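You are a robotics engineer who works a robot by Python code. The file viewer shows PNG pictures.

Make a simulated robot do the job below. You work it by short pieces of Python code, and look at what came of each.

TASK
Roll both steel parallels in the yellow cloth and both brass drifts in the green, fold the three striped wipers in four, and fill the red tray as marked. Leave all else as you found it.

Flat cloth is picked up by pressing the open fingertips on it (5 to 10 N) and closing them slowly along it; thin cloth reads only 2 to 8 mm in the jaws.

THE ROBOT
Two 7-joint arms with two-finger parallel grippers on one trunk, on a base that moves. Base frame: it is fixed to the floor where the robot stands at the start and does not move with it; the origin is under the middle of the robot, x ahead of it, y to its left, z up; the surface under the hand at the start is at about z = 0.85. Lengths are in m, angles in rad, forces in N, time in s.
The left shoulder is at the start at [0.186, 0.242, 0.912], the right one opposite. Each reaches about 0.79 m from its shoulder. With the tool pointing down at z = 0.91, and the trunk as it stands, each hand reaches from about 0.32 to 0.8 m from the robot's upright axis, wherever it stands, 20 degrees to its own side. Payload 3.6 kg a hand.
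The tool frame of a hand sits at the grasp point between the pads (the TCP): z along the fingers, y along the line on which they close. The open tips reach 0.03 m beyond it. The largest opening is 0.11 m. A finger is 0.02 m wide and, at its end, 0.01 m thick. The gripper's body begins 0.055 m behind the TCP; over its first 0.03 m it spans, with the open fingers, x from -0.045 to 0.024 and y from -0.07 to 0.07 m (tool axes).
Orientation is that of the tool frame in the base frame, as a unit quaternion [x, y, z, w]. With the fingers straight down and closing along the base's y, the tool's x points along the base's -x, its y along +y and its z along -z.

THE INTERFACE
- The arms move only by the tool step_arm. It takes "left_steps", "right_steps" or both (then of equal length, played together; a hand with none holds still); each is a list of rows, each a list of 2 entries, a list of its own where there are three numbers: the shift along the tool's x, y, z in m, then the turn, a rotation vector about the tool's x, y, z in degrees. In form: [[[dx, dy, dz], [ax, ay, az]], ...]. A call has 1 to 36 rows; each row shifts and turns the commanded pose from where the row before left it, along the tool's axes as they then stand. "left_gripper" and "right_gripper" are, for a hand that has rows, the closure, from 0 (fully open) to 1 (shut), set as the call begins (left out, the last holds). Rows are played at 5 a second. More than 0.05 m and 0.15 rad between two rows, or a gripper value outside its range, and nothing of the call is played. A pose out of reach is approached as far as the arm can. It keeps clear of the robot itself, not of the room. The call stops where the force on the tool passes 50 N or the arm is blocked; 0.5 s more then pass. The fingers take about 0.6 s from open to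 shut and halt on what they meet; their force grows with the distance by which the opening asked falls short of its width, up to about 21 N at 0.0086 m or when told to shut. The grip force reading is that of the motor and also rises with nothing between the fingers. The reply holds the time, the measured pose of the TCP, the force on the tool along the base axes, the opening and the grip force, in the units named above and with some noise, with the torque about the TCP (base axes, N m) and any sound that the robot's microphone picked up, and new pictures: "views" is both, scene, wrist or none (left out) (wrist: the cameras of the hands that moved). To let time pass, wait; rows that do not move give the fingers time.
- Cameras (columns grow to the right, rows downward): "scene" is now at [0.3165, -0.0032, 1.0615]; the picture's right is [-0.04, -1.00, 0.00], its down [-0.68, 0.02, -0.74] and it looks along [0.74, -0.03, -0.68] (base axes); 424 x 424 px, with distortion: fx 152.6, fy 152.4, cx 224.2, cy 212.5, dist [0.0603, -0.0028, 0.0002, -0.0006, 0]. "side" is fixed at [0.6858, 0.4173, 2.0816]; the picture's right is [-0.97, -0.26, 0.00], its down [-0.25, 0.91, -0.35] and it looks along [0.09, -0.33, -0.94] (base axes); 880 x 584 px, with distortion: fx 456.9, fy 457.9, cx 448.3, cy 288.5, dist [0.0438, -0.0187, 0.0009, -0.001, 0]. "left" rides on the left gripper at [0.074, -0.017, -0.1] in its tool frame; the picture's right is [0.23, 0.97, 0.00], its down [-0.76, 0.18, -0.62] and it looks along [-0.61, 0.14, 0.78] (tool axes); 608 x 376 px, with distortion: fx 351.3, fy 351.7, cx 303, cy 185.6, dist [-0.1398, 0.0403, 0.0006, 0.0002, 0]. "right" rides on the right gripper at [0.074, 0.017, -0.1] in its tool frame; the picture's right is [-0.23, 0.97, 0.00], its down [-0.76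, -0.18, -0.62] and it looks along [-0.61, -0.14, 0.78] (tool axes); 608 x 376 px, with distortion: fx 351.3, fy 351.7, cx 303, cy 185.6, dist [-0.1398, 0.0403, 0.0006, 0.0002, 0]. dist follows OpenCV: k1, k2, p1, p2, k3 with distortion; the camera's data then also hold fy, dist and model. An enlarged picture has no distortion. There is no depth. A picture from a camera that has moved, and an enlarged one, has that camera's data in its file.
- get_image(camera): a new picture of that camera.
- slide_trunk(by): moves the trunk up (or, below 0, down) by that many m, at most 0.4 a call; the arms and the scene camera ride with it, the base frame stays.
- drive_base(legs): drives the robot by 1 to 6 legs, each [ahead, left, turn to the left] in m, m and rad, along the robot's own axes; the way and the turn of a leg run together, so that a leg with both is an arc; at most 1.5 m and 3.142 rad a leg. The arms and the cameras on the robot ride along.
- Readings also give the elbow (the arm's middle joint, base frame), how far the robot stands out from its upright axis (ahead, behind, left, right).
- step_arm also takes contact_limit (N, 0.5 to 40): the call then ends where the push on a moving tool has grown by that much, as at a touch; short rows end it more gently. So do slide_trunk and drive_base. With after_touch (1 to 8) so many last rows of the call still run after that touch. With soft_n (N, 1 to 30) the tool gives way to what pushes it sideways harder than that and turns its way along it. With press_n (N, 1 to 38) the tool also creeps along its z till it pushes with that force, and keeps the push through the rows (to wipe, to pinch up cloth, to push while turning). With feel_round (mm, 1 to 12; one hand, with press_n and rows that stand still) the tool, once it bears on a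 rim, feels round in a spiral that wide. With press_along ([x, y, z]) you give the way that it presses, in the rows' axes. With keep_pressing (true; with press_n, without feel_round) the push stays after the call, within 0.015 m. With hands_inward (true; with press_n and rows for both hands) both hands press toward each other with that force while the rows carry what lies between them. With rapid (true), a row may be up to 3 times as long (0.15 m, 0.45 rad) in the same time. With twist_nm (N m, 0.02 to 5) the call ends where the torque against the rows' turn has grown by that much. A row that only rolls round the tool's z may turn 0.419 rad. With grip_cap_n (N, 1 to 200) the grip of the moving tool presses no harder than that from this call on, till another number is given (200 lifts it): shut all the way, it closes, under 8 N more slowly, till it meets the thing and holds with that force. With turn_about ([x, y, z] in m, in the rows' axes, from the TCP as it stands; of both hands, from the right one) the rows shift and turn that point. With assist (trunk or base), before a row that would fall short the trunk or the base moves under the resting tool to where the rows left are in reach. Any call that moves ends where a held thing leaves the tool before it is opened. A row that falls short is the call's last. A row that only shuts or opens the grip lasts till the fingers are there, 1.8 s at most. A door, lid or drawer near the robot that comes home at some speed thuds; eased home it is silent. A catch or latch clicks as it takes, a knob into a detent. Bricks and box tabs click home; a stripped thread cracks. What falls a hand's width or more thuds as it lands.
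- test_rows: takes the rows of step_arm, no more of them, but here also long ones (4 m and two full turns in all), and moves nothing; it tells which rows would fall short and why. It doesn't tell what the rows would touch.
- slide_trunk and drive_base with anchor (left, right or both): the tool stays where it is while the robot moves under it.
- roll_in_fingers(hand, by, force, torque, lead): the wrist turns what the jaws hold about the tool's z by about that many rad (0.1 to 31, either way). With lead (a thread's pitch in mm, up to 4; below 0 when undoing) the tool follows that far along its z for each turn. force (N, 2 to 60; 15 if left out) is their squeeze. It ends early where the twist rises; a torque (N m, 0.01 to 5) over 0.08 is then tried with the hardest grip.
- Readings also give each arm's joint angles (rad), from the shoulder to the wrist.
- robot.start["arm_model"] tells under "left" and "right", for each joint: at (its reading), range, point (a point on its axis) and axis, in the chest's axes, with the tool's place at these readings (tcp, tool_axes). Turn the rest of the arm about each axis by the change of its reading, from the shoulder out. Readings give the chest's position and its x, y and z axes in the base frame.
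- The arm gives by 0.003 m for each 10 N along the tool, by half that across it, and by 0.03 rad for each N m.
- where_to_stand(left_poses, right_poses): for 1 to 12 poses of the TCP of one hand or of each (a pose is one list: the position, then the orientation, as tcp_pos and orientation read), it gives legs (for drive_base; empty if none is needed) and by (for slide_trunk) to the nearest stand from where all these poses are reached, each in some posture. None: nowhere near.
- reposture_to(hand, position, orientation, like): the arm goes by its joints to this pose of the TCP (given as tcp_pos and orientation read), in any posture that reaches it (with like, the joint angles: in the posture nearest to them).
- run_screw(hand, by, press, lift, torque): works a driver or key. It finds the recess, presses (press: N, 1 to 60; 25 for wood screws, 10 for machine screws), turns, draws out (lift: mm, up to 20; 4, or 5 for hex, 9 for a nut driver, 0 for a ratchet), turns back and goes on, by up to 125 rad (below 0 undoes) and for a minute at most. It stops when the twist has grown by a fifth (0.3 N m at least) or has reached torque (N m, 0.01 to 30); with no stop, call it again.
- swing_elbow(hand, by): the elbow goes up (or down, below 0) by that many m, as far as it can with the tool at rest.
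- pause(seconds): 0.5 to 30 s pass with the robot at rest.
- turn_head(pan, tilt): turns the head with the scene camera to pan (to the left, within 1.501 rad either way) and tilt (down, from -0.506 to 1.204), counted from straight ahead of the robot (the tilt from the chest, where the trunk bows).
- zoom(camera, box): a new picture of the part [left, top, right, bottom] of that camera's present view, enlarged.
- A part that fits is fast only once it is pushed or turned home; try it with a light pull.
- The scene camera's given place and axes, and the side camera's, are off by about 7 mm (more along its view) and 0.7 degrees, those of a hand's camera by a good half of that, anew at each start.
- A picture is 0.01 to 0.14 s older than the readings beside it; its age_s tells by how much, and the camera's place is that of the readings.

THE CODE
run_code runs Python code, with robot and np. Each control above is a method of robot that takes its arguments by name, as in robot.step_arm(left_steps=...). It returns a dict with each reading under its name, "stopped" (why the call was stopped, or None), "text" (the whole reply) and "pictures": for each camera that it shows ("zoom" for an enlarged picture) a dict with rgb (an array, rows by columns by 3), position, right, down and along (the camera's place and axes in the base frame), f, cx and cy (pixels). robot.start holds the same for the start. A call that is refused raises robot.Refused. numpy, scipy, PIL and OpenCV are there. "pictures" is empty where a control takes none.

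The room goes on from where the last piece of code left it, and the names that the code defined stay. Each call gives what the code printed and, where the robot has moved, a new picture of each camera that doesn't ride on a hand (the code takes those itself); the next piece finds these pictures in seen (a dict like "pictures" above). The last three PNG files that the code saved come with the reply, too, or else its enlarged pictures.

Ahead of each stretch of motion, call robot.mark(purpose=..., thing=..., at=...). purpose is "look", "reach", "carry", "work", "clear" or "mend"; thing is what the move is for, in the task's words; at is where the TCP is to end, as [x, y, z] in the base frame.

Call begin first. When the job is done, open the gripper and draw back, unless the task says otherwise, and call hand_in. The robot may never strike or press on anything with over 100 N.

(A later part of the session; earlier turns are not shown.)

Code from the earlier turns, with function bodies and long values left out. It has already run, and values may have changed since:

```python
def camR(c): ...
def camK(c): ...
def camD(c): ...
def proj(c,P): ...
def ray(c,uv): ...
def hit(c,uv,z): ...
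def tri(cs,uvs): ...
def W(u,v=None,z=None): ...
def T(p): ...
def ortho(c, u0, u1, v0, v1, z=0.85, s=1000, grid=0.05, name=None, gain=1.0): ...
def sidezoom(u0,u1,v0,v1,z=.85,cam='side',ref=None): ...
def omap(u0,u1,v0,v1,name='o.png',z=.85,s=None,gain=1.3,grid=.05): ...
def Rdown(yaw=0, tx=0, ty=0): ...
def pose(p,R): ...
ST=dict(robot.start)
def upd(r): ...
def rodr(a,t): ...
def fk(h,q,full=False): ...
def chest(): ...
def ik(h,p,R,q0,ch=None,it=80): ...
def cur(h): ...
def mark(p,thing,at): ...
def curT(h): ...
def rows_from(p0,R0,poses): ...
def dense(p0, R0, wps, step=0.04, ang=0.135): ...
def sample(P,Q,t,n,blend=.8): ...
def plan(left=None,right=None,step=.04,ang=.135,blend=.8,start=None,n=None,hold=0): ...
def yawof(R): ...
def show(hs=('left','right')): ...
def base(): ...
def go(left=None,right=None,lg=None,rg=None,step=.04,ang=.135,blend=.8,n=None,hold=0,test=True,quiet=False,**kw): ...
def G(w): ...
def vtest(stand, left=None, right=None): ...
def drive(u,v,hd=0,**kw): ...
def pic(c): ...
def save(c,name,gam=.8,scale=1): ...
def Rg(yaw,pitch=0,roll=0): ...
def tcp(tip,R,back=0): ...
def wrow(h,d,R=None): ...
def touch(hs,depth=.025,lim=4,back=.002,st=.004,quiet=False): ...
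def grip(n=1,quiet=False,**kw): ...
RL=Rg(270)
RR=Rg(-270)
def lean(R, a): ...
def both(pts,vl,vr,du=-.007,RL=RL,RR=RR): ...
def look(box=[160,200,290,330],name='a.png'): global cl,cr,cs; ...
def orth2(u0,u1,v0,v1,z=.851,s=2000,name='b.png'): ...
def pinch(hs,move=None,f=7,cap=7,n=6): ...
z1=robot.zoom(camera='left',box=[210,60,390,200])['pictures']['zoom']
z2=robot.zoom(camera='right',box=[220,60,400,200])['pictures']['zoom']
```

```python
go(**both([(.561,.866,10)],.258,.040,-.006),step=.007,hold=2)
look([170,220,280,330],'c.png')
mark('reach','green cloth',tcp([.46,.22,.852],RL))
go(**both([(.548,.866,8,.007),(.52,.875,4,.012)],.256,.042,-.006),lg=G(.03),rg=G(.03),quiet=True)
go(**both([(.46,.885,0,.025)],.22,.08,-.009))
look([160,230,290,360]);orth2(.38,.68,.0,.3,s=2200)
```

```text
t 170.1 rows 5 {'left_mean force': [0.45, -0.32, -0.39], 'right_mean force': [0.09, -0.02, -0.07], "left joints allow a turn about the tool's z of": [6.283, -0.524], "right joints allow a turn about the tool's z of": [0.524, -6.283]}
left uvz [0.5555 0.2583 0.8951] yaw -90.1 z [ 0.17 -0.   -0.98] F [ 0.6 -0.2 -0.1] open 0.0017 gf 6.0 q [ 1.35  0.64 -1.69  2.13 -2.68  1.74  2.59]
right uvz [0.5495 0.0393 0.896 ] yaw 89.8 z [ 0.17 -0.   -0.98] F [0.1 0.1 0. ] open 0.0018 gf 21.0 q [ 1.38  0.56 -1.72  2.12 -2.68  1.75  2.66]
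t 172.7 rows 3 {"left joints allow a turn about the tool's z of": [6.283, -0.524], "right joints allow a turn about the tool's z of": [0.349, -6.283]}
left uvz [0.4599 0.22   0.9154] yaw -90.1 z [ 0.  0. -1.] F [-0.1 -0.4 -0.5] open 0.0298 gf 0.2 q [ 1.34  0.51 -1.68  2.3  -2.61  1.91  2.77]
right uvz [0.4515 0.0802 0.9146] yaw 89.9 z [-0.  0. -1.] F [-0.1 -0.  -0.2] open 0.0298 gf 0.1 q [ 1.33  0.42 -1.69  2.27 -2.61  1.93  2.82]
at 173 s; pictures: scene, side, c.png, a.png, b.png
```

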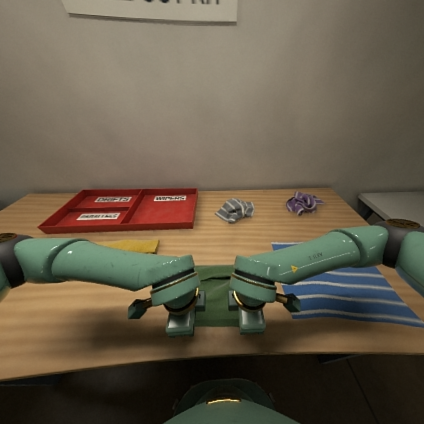

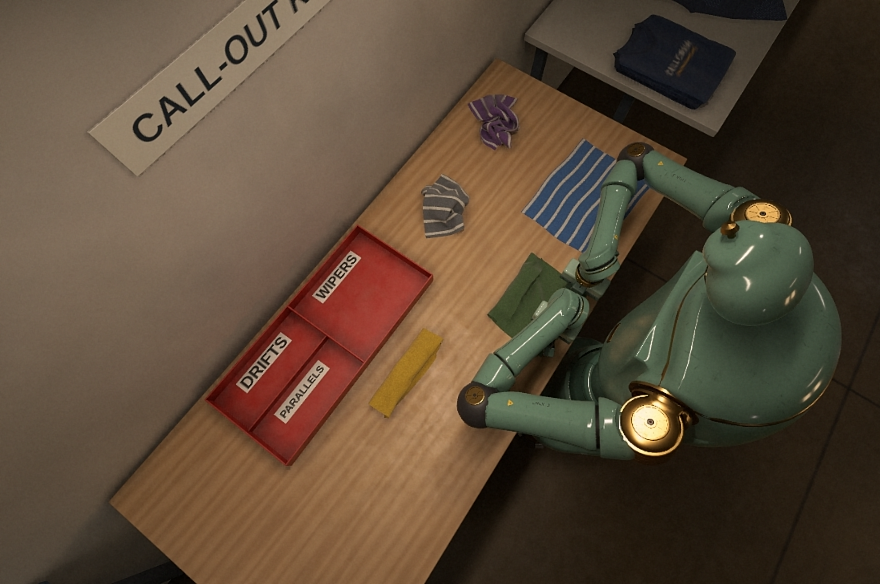

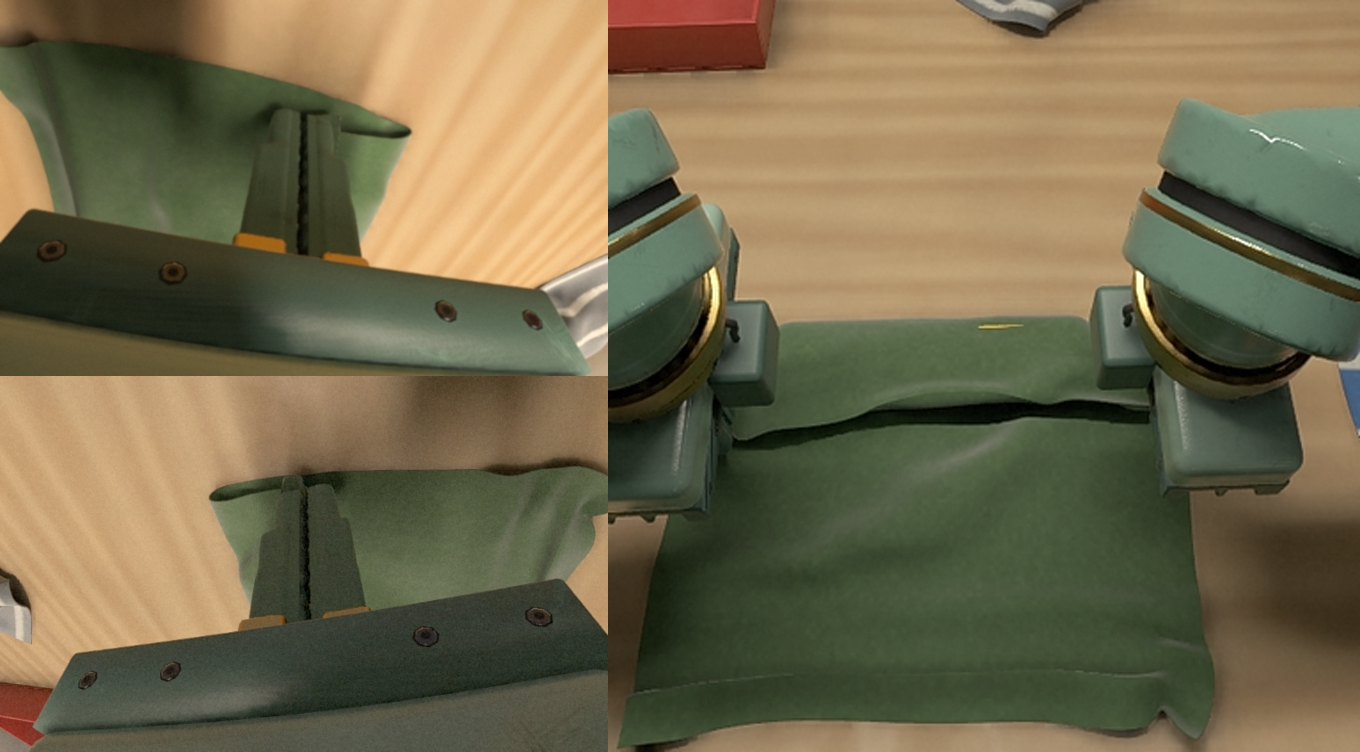

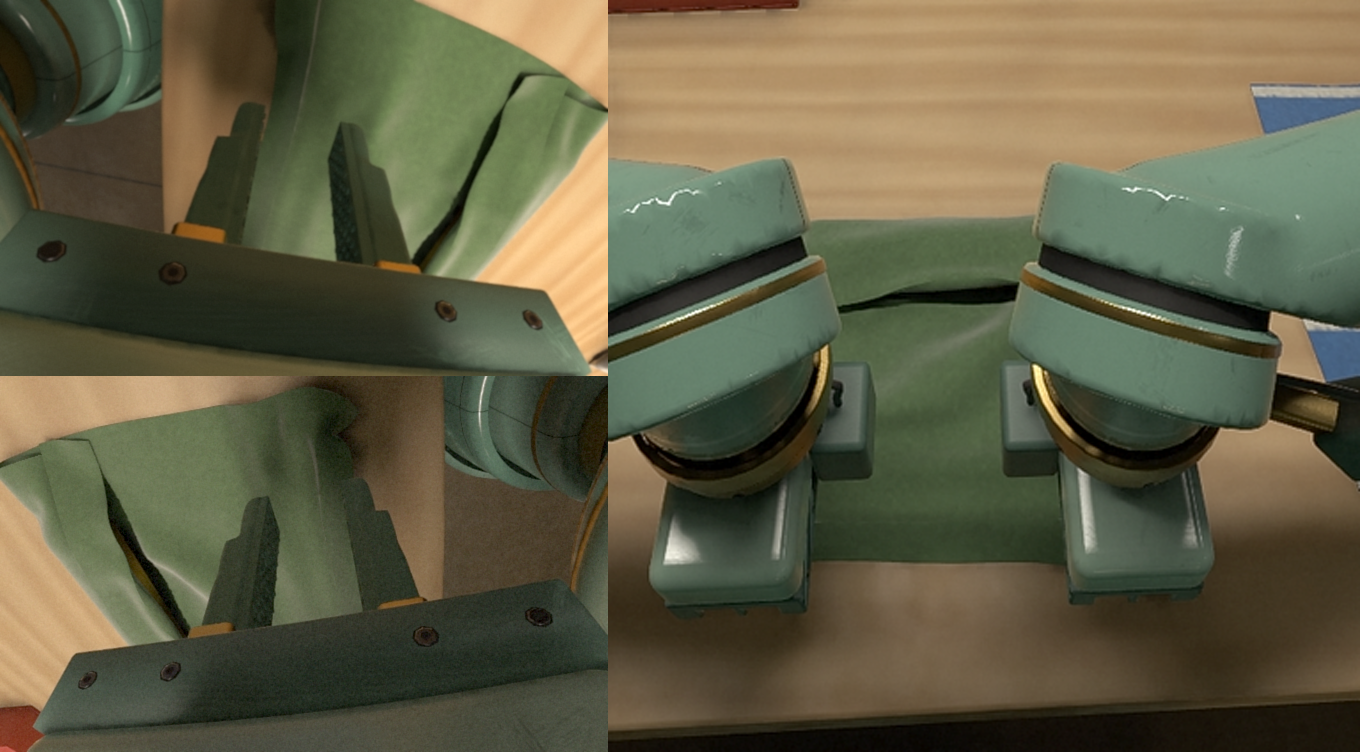

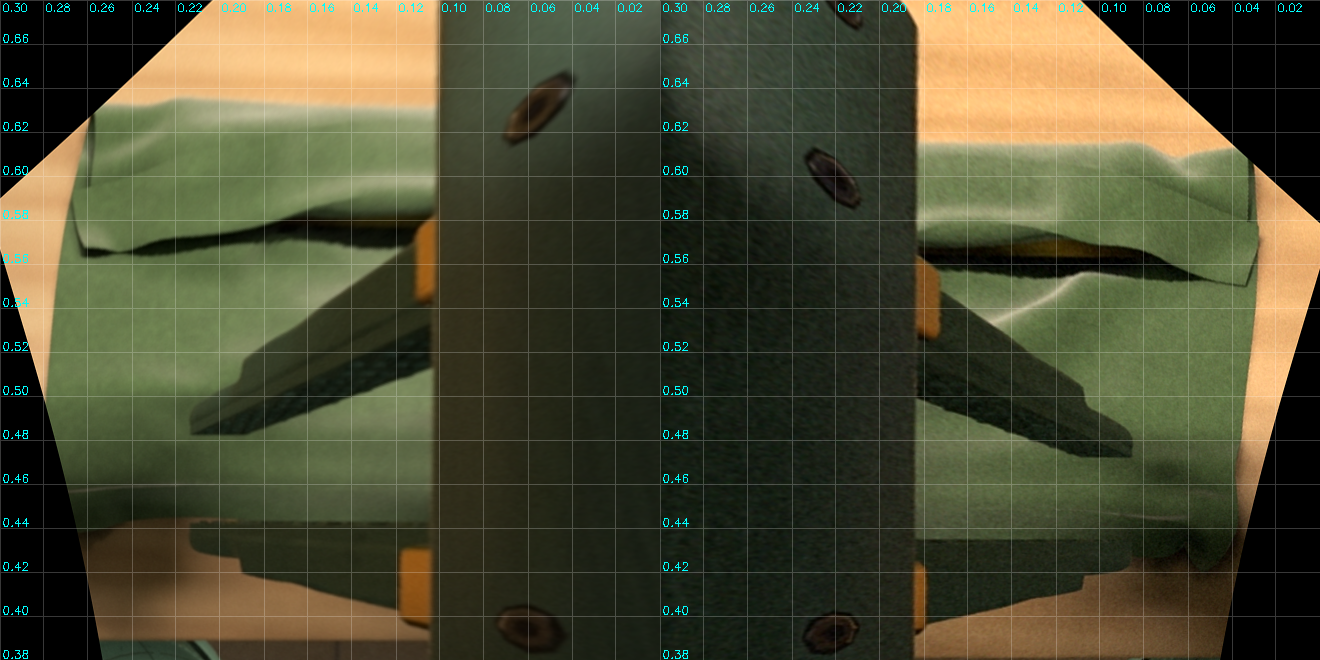

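```python
go(left=[(tcp([.457,.22,.8525],RL),RL,.016)],right=[(tcp([.445,.082,.852],RR),RR,.016)],quiet=True)
mark('work','green cloth',tcp([.66,.22,.858],RL))
pinch(['left','right'],[.012,0,0])
assert min(ST['left_opening'],ST['right_opening'])>.001
go(**both([(.475,.878,0),(.497,.92,-3),(.535,.948,-7),(.58,.956,-11),(.625,.942,-15),(.653,.908,-18),(.663,.88,-20),(.662,.859,-20)],.221,.081,-.012),step=.02,grip_cap_n=200,lg=1,rg=1)
look([160,200,290,330])
```

```text
left uvz [0.4693 0.2195 0.8805] yaw -90.1 z [-0.  0. -1.] F [-1.3 -0.7  6.9] open 0.0022 gf 19.5 q [ 1.27  0.51 -1.71  2.21 -2.65  1.84  2.73]
right uvz [0.456  0.0826 0.8822] yaw 90.2 z [-0. -0. -1.] F [-0.9 -0.3  7.4] open 0.0024 gf 4.6 q [ 1.29  0.41 -1.74  2.2  -2.64  1.85  2.81]
t 180.2 rows 16 {"left joints allow a turn about the tool's z of": [4.712, -1.396], "right joints allow a turn about the tool's z of": [1.222, -4.887]}
left uvz [0.6718 0.2215 0.8855] yaw -89.8 z [-0.34 -0.01 -0.94] F [ 0.2 -3.4  0.4] open 0.0022 gf 19.8 q [ 1.42  0.21 -1.62  1.05 -2.09  1.9   1.79]
right uvz [0.6603 0.0806 0.8866] yaw 89.6 z [-0.34  0.01 -0.94] F [0.1 3.3 0.4] open 0.0022 gf 3.9 q [ 1.42  0.17 -1.63  1.07 -2.08  1.89  1.87]
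at 180 s; pictures: scene, side, a.png
```

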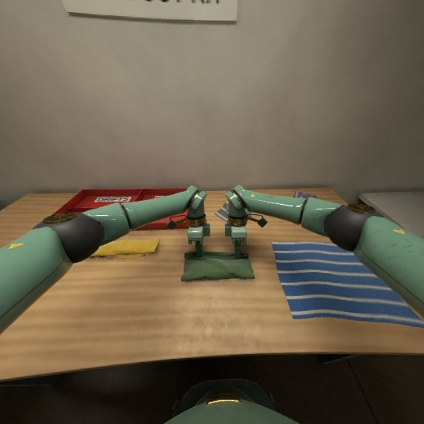

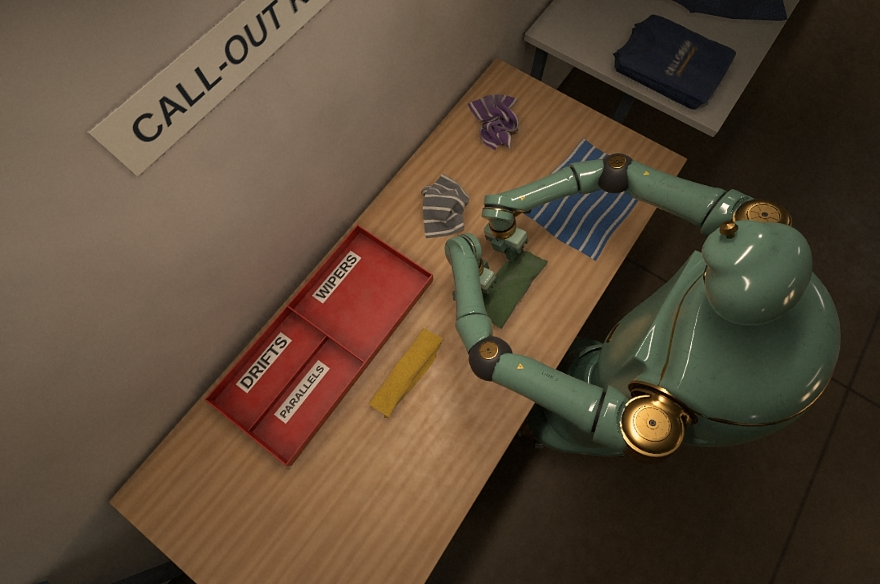

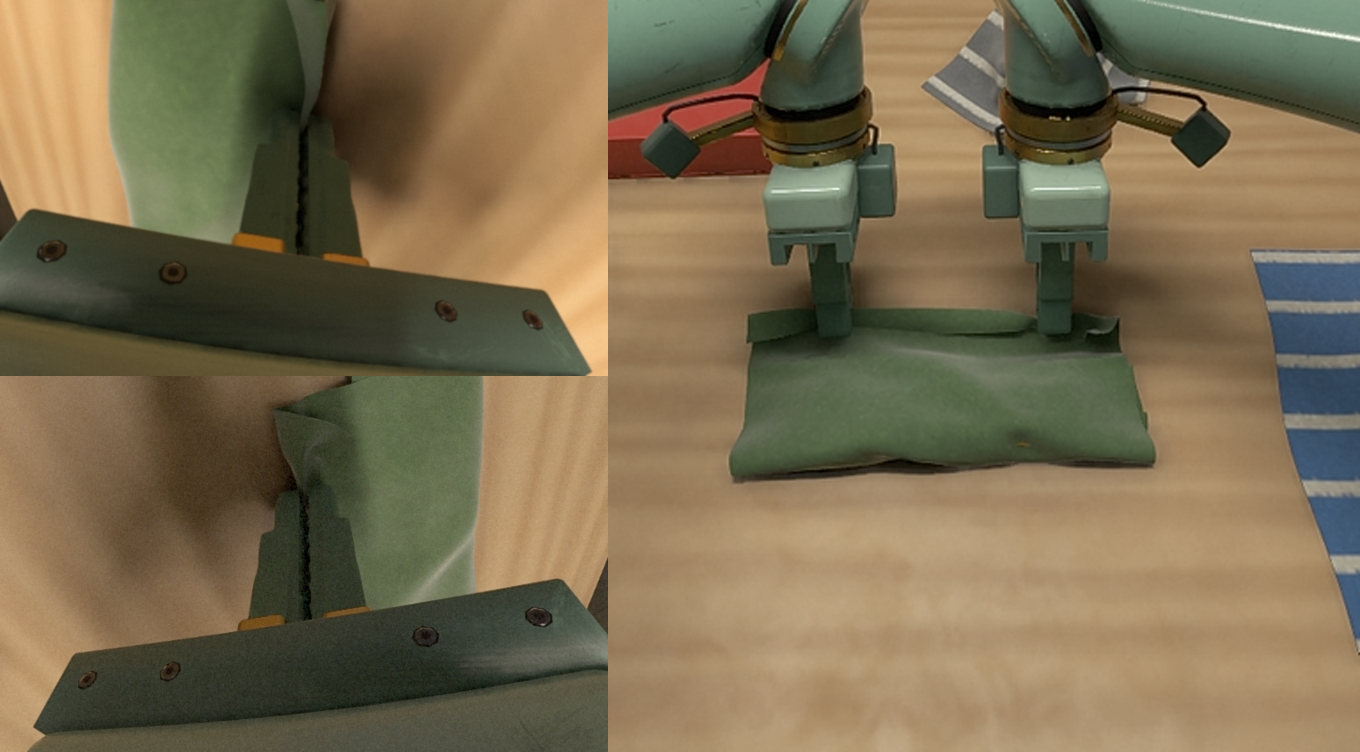

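```python
mark('reach','green cloth roll',tcp([.595,.25,.852],RL))
go(**both([(.676,.861,-12,.006),(.683,.887,-5,.015)],.221,.081,-.012),lg=G(.022),rg=G(.022),quiet=True)
go(**both([(.66,.90,0,.02),(.597,.90,0,.02)],.25,.05,-.008),lg=G(.085),rg=G(.085))
look([160,200,290,330]);orth2(.52,.72,-.02,.32,z=.86,s=2000)
```

```text
t 183.1 rows 6 {"left joints allow a turn about the tool's z of": [5.585, -1.047], "right joints allow a turn about the tool's z of": [0.873, -5.585]}
left uvz [0.597  0.2496 0.9302] yaw -89.9 z [-0. -0. -1.] F [ 0.7 -0.2 -0.2] open 0.0851 gf 0.0 q [ 1.44  0.56 -1.59  1.89 -2.38  1.8   2.35]
right uvz [0.5886 0.0499 0.9309] yaw 89.8 z [ 0. -0. -1.] F [-0.2 -0.3 -0.2] open 0.0851 gf 0.0 q [ 1.46  0.5  -1.62  1.89 -2.38  1.8   2.42]
at 183 s; pictures: scene, side, a.png, b.png
```

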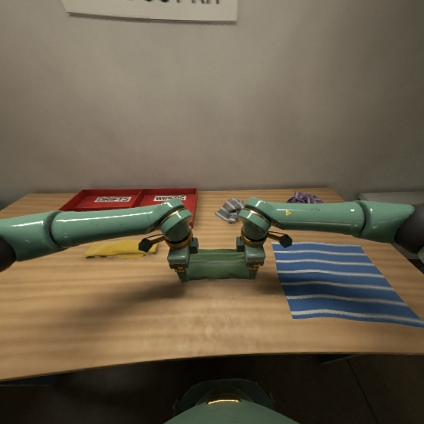

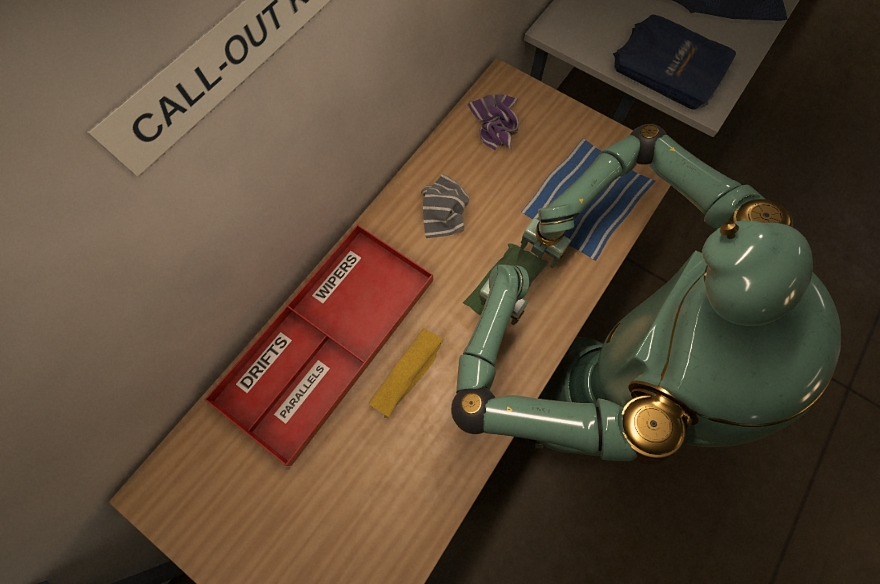

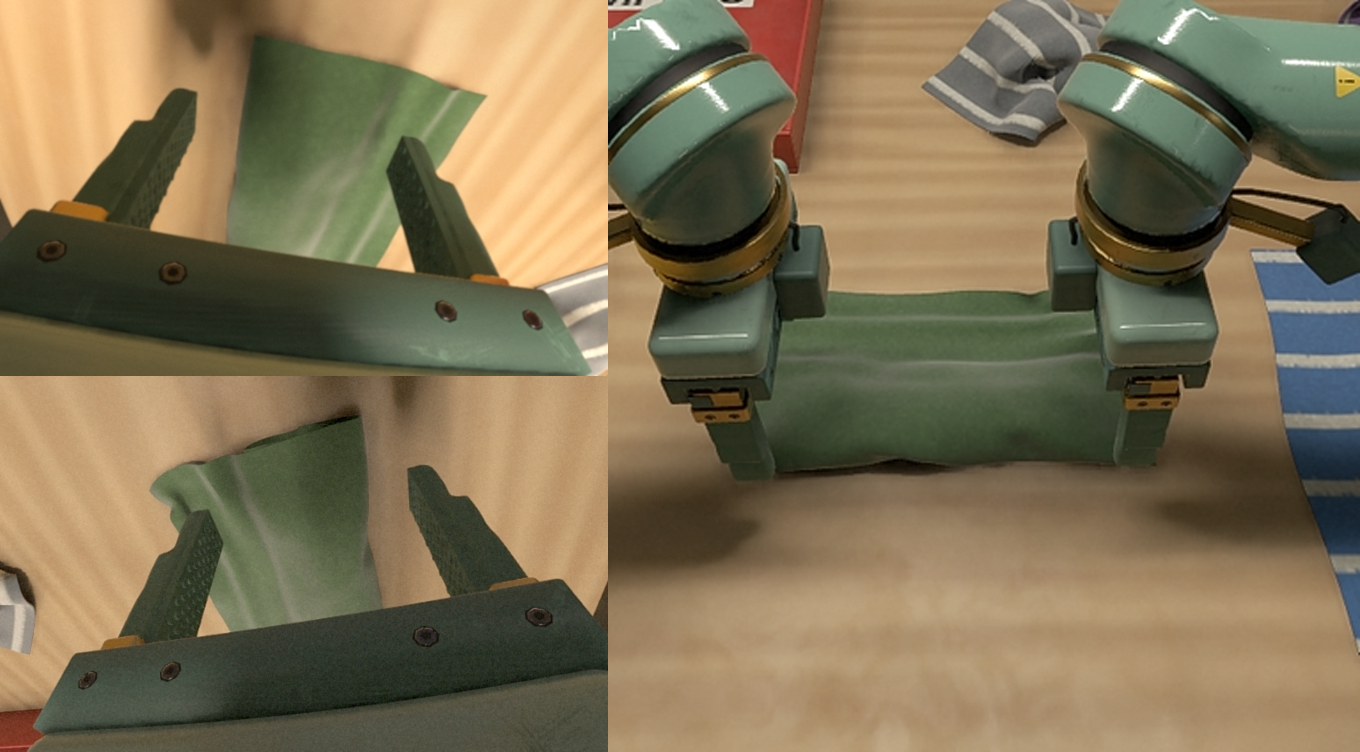

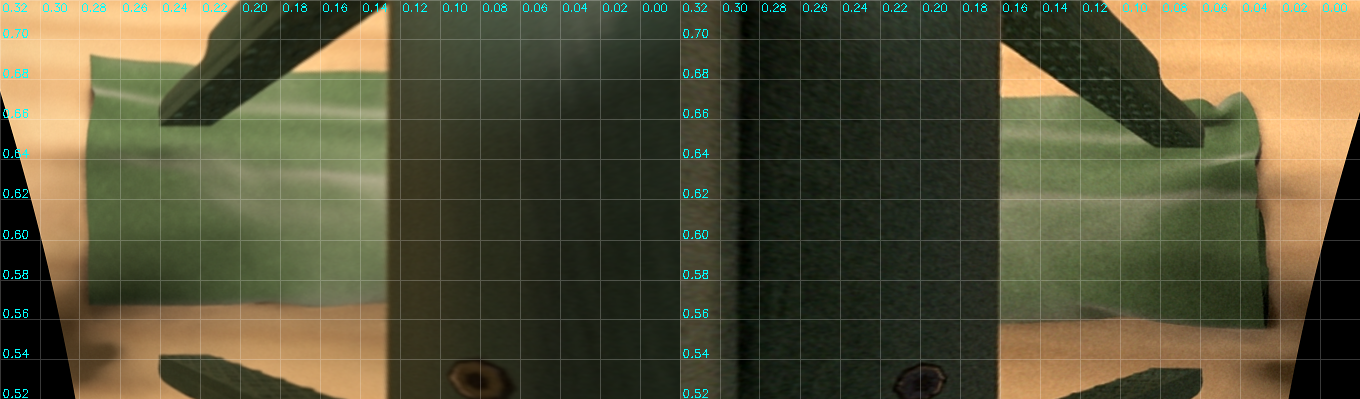

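```python
go(left=[(tcp([.596,.253,.852],RL),RL,.014)],right=[(tcp([.587,.048,.852],RR),RR,.014)],lg=G(.072),rg=G(.072))
go(left=[(tcp([.594,.252,.852],RL),RL)],right=[(tcp([.585,.049,.852],RR),RR)],lg=1,rg=1,n=4,hold=3,grip_cap_n=15)
look([160,210,290,340],'c.png')
mark('work','green cloth roll',tcp([.73,.252,.853],RL))
go(**both([(.594,.882,0)],.251,.05,-.009),step=.01,hold=3,lg=1,rg=1,grip_cap_n=200)
look([160,210,290,340])
```

```text
t 184.4 rows 4 {"left joints allow a turn about the tool's z of": [5.76, -0.873], "right joints allow a turn about the tool's z of": [0.873, -5.76]}
left uvz [0.5955 0.253  0.8816] yaw -90.1 z [-0. -0. -1.] F [ 0.4 -0.6  1.2] open 0.0721 gf 0.1 q [ 1.35  0.56 -1.62  1.84 -2.44  1.71  2.36]
right uvz [0.5869 0.0479 0.8812] yaw 89.7 z [-0. -0. -1.] F [-0.2 -0.3  0.1] open 0.0721 gf 0.0 q [ 1.36  0.49 -1.65  1.83 -2.44  1.71  2.43]
t 186.2 rows 7 {'left_mean force': [0.48, -0.48, 0.66], 'right_mean force': [-0.17, -0.11, 0.48], "left joints allow a turn about the tool's z of": [5.76, -0.873], "right joints allow a turn about the tool's z of": [0.873, -5.76]}
left uvz [0.5946 0.252  0.8822] yaw -90.0 z [ 0.    0.01 -1.  ] F [ 0.2 -0.2  1.5] open 0.0133 gf 0.9 q [ 1.35  0.55 -1.63  1.84 -2.45  1.72  2.37]
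right uvz [0.5854 0.0495 0.8823] yaw 90.1 z [-0. -0. -1.] F [0.4 0.4 1.2] open 0.0094 gf 0.8 q [ 1.36  0.49 -1.65  1.84 -2.44  1.72  2.43]
t 187.6 rows 6 {'left_mean force': [0.08, -1.19, -3.19], 'right_mean force': [0.18, 0.8, -2.02], "left joints allow a turn about the tool's z of": [5.585, -0.873], "right joints allow a turn about the tool's z of": [0.873, -5.76]}
left uvz [0.5941 0.2508 0.9109] yaw -89.9 z [ 0. -0. -1.] F [ 0.6 -1.3 -3.3] open 0.0046 gf 21.5 q [ 1.4   0.57 -1.6   1.89 -2.41  1.77  2.36]
right uvz [0.5849 0.0498 0.9121] yaw 90.1 z [-0. -0. -1.] F [ 0.1  0.9 -2.1] open 0.0055 gf 13.5 q [ 1.42  0.5  -1.63  1.88 -2.4   1.78  2.42]
at 188 s; pictures: scene, side, c.png, a.png
```

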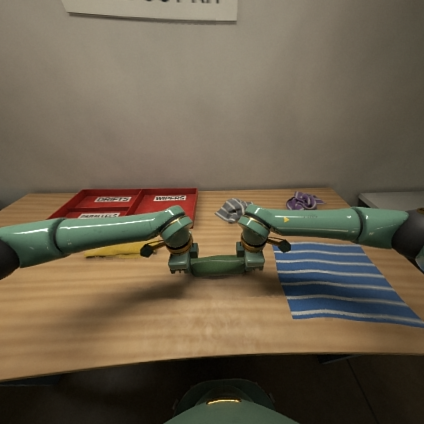

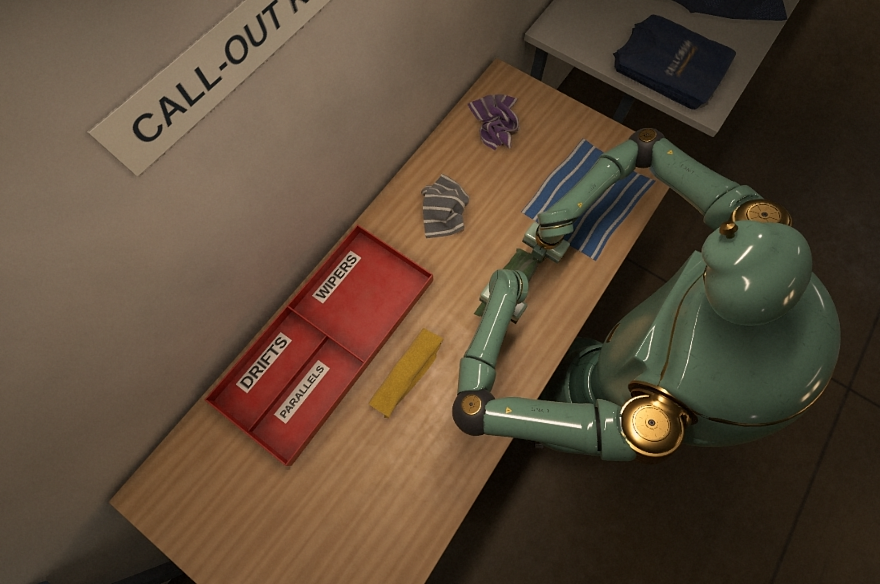

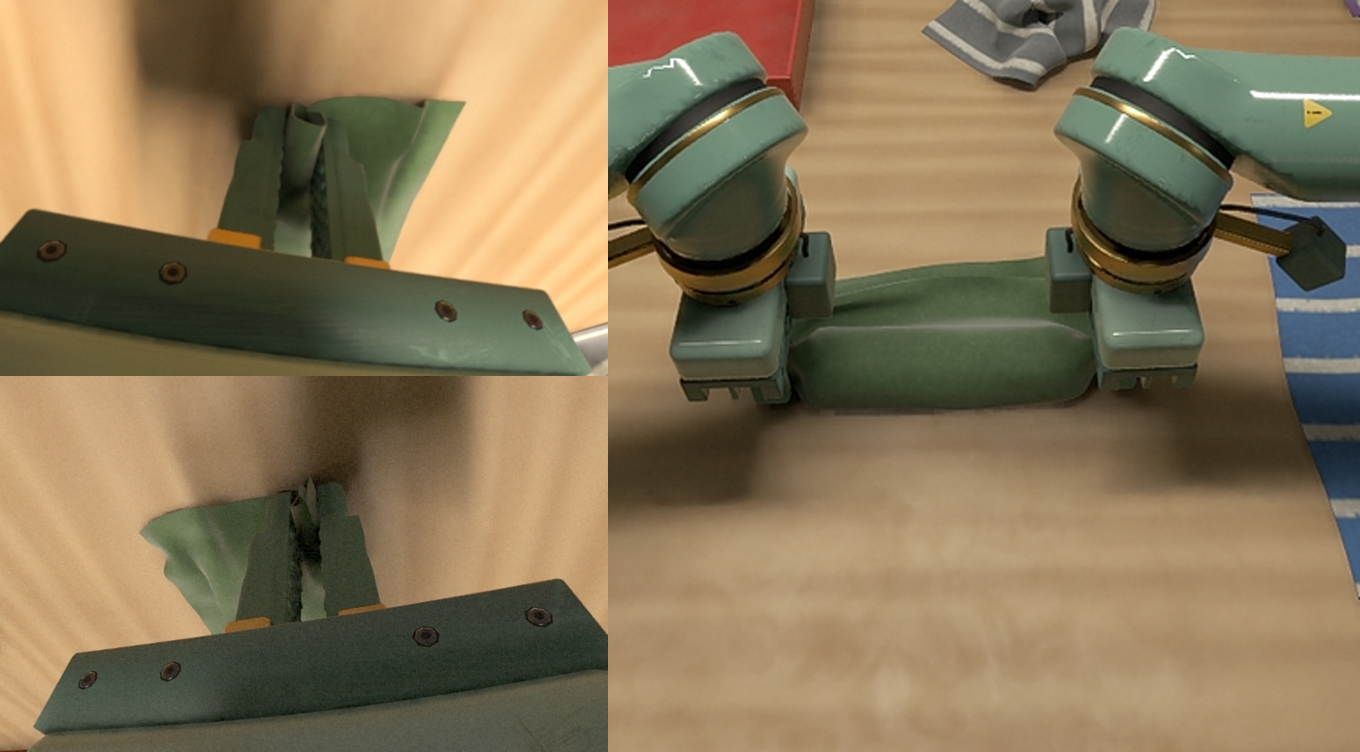

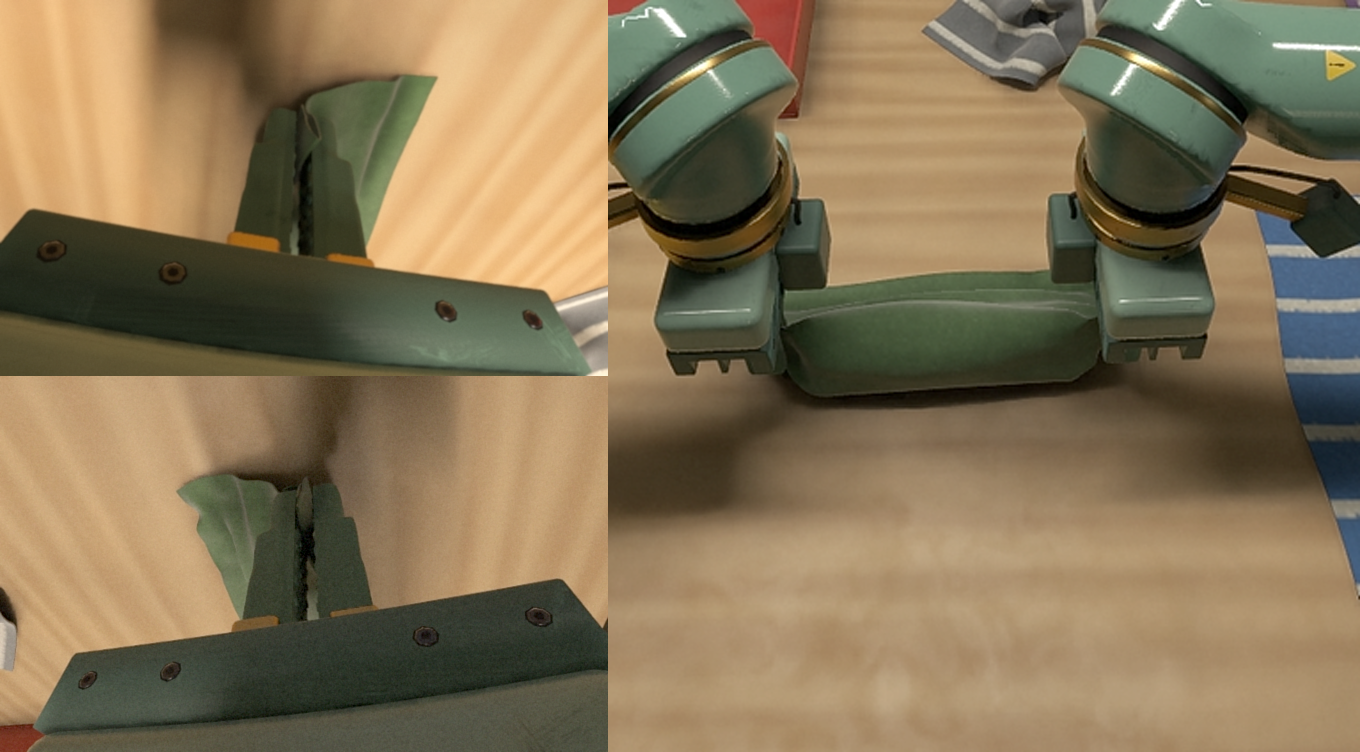

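```python
go(**both([(.594,.935,0)],.252,.049,-.009),step=.014,hold=3)
look([160,200,290,330])
```

```text
t 190.1 rows 7 {'left_mean force': [-0.38, -1.64, -3.69], 'right_mean force': [0.15, 1.09, -3.59], "left joints allow a turn about the tool's z of": [5.585, -1.047], "right joints allow a turn about the tool's z of": [0.873, -5.585]}
left uvz [0.5934 0.2522 0.966 ] yaw -90.1 z [-0.  0. -1.] F [ 0.3 -1.7 -3.5] open 0.0046 gf 20.9 q [ 1.51  0.58 -1.56  1.94 -2.34  1.88  2.33]
right uvz [0.5848 0.0493 0.9638] yaw 90.2 z [ 0.  0. -1.] F [-0.4  1.  -3.7] open 0.0026 gf 21.9 q [ 1.51  0.52 -1.58  1.94 -2.34  1.86  2.4 ]
at 190 s; pictures: scene, side, a.png
```

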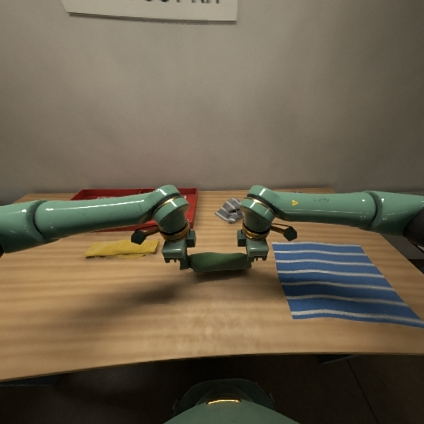

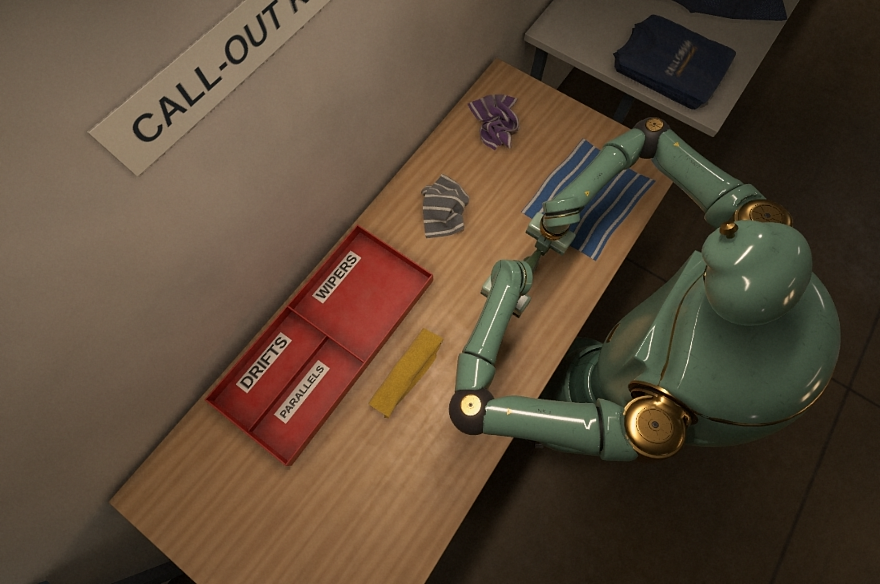

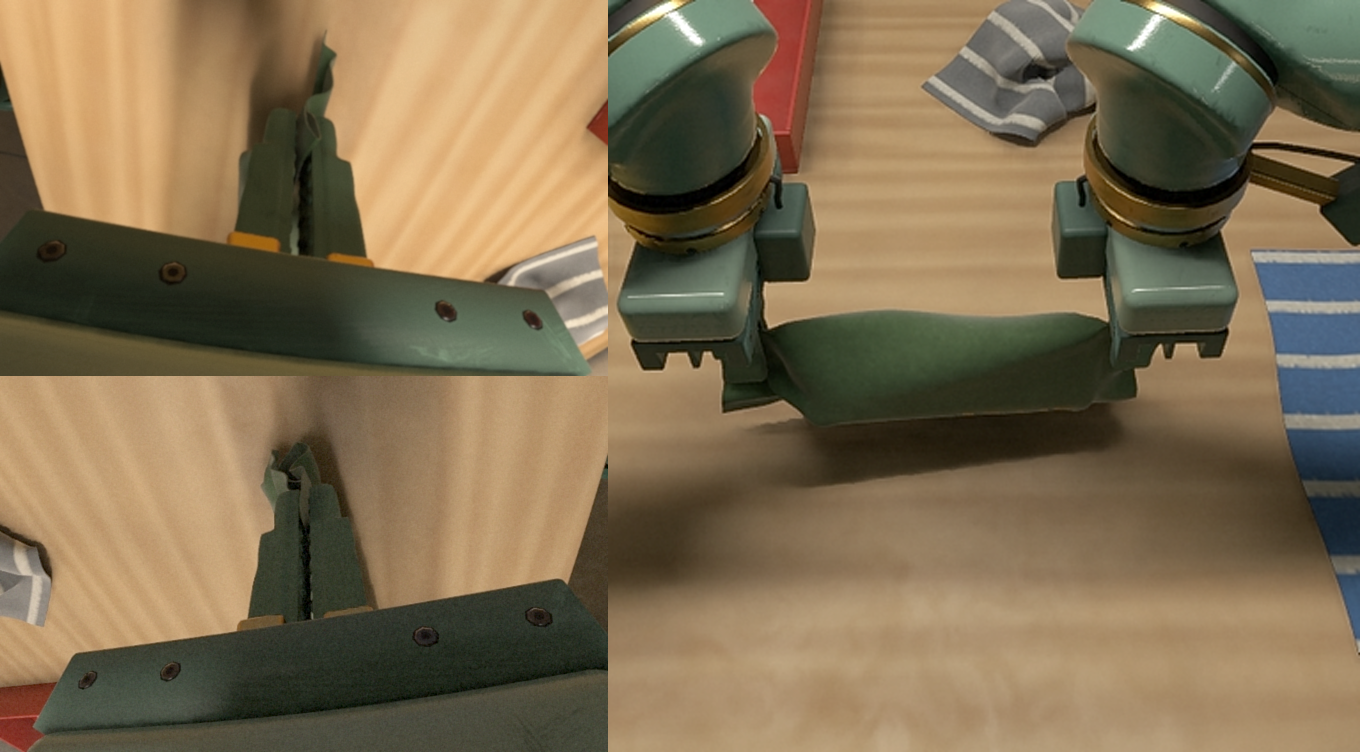

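```python
z1=robot.zoom(camera='right',box=[230,50,380,170])['pictures']['zoom'];save(z1,'a.png',.5,1.5)
z2=robot.zoom(camera='scene',box=[175,240,260,295])['pictures']['zoom'];save(z2,'b.png',.55,2.2)
z3=sidezoom(.54,.68,-.02,.16,z=.9);save(z3,'c.png',.55)
```

```text
at 190 s; pictures: a.png, b.png, c.png
```

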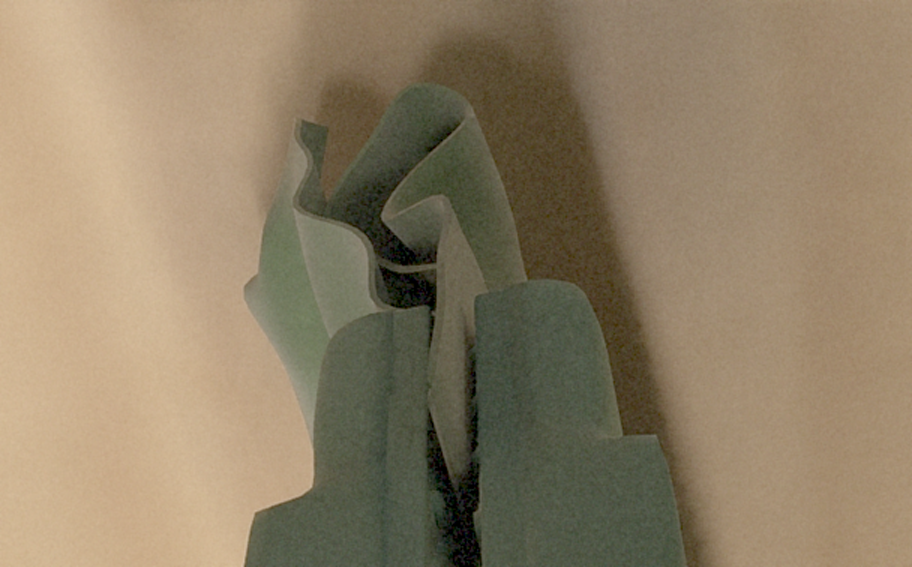

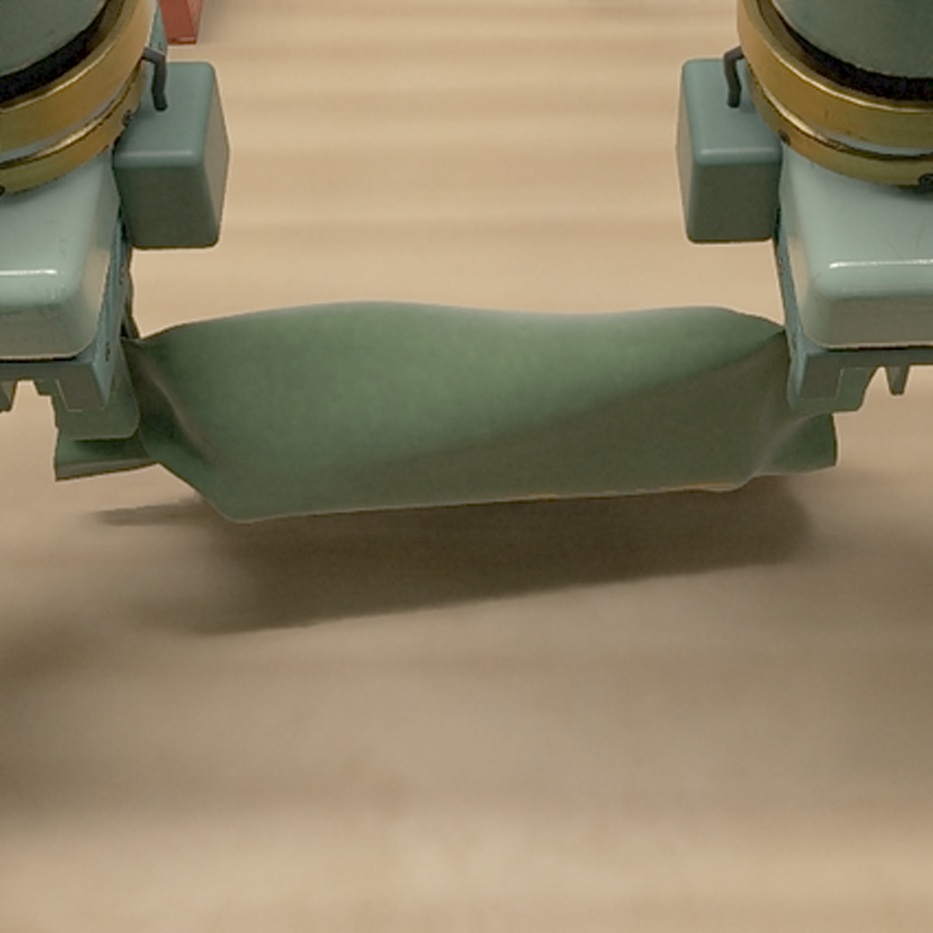

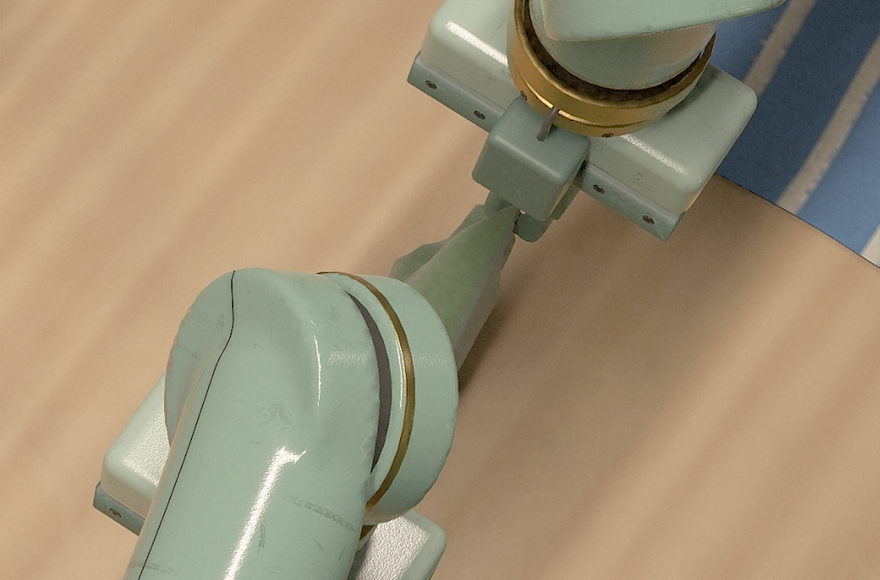

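```python
go(**both([(.612,.918,0),(.645,.895,0),(.68,.873,0),(.70,.860,0)],.252,.049,-.009),step=.018,hold=2)
look([160,200,290,330])
```

```text
t 192.5 rows 10 {'left_mean force': [0.21, -0.61, 0.13], 'right_mean force': [-0.14, 0.2, 0.0], "left joints allow a turn about the tool's z of": [5.236, -1.222], "right joints allow a turn about the tool's z of": [1.222, -5.236]}
left uvz [0.6995 0.2517 0.8918] yaw -90.1 z [ 0. -0. -1.] F [ 0.1 -0.3  0.2] open 0.0046 gf 21.3 q [ 1.41  0.4  -1.58  1.37 -2.31  1.68  2.05]
right uvz [0.6909 0.0484 0.8926] yaw 90.1 z [ 0.  0. -1.] F [-0.6 -0.   0.1] open 0.0026 gf 21.5 q [ 1.42  0.35 -1.6   1.38 -2.31  1.68  2.11]
at 192 s; pictures: scene, side, a.png
```

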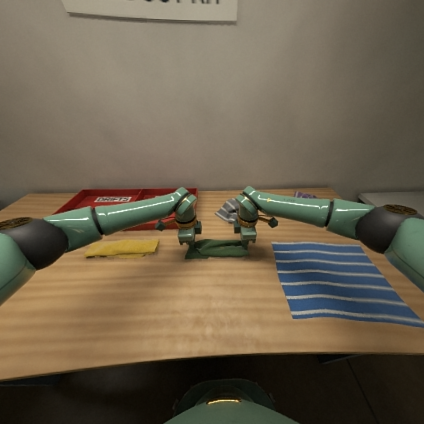

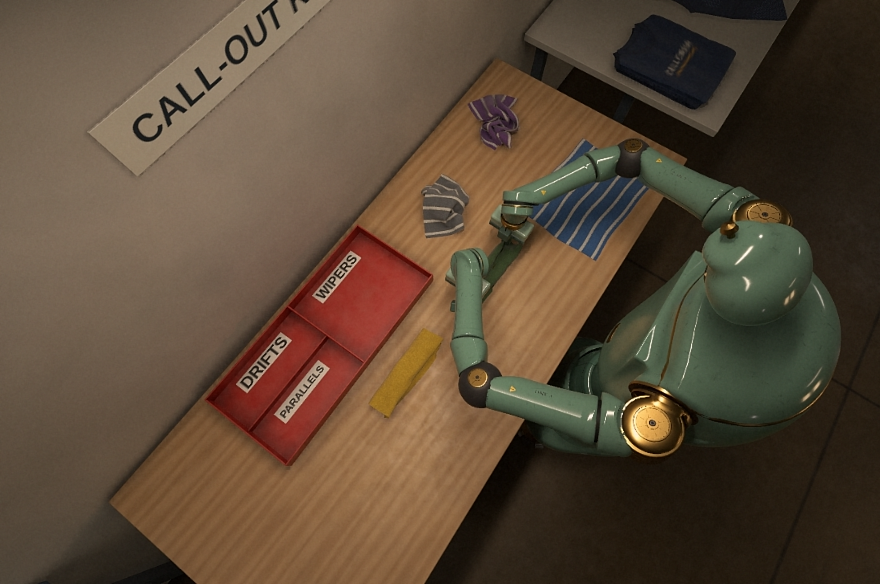

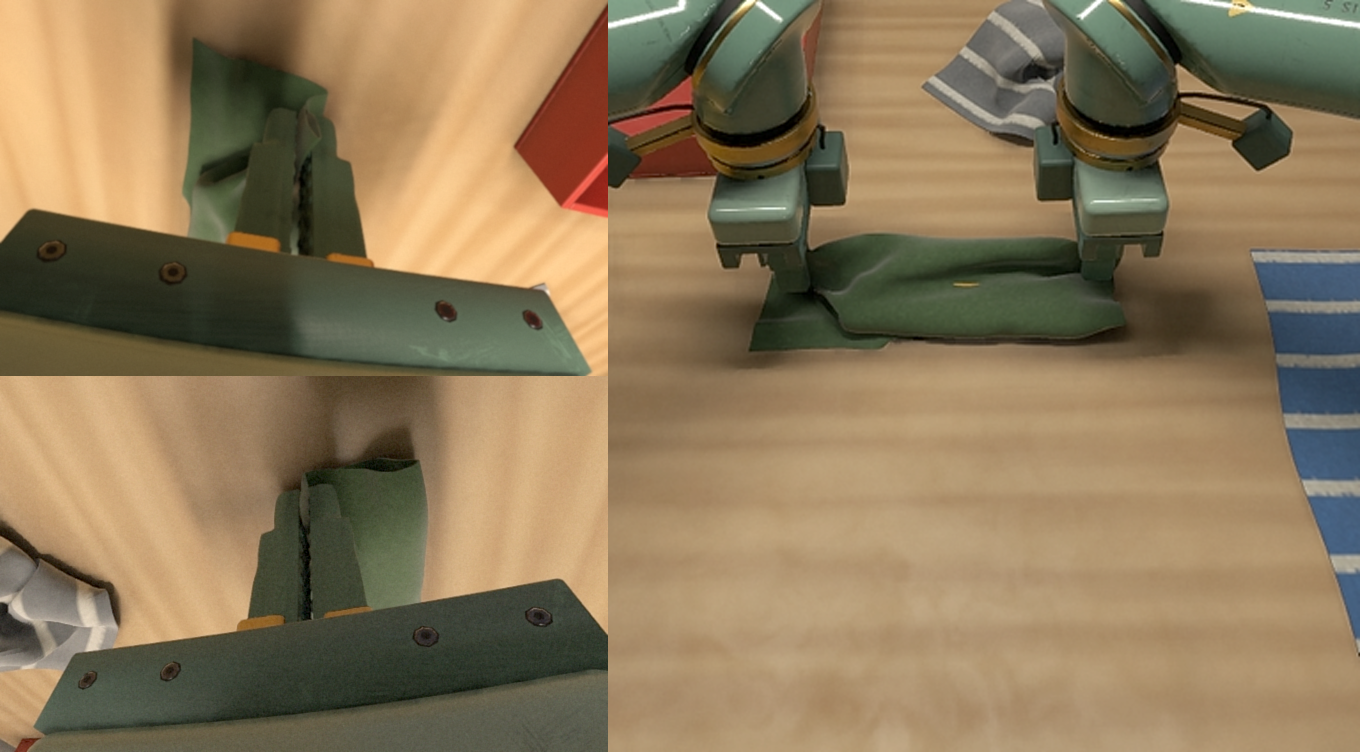

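```python
mark('clear','green cloth roll',tcp([.68,.34,.92],RL))
go(**both([(.708,.866,0,.004),(.712,.895,0,.015)],.256,.045,-.009),lg=G(.025),rg=G(.025),quiet=True)
go(left=[(tcp([.675,.34,.915],RL),RL,.025)],right=[(tcp([.665,-.04,.915],RR),RR,.025)],lg=G(.09),rg=G(.09))
look([160,200,290,330])
z1=robot.zoom(camera='right',box=[200,90,420,226])['pictures']['zoom'];save(z1,'b.png',.5,2)
z2=robot.zoom(camera='left',box=[200,90,420,226])['pictures']['zoom'];save(z2,'c.png',.6,2)
```

```text
t 195.2 rows 4 {"left joints allow a turn about the tool's z of": [5.061, -1.396], "right joints allow a turn about the tool's z of": [1.222, -5.236]}
left uvz [0.6751 0.3402 0.9446] yaw -90.1 z [ 0. -0. -1.] F [ 0.4 -0.2  0.2] open 0.0896 gf 0.1 q [ 1.5   0.7  -1.56  1.65 -2.27  1.76  1.98]
right uvz [ 0.6658 -0.0401  0.9447] yaw 89.7 z [ 0.  0. -1.] F [-0.2 -0.3 -0.2] open 0.0898 gf 0.0 q [ 1.51  0.66 -1.58  1.68 -2.27  1.76  2.07]
at 195 s; pictures: scene, side, a.png, b.png, c.png
```

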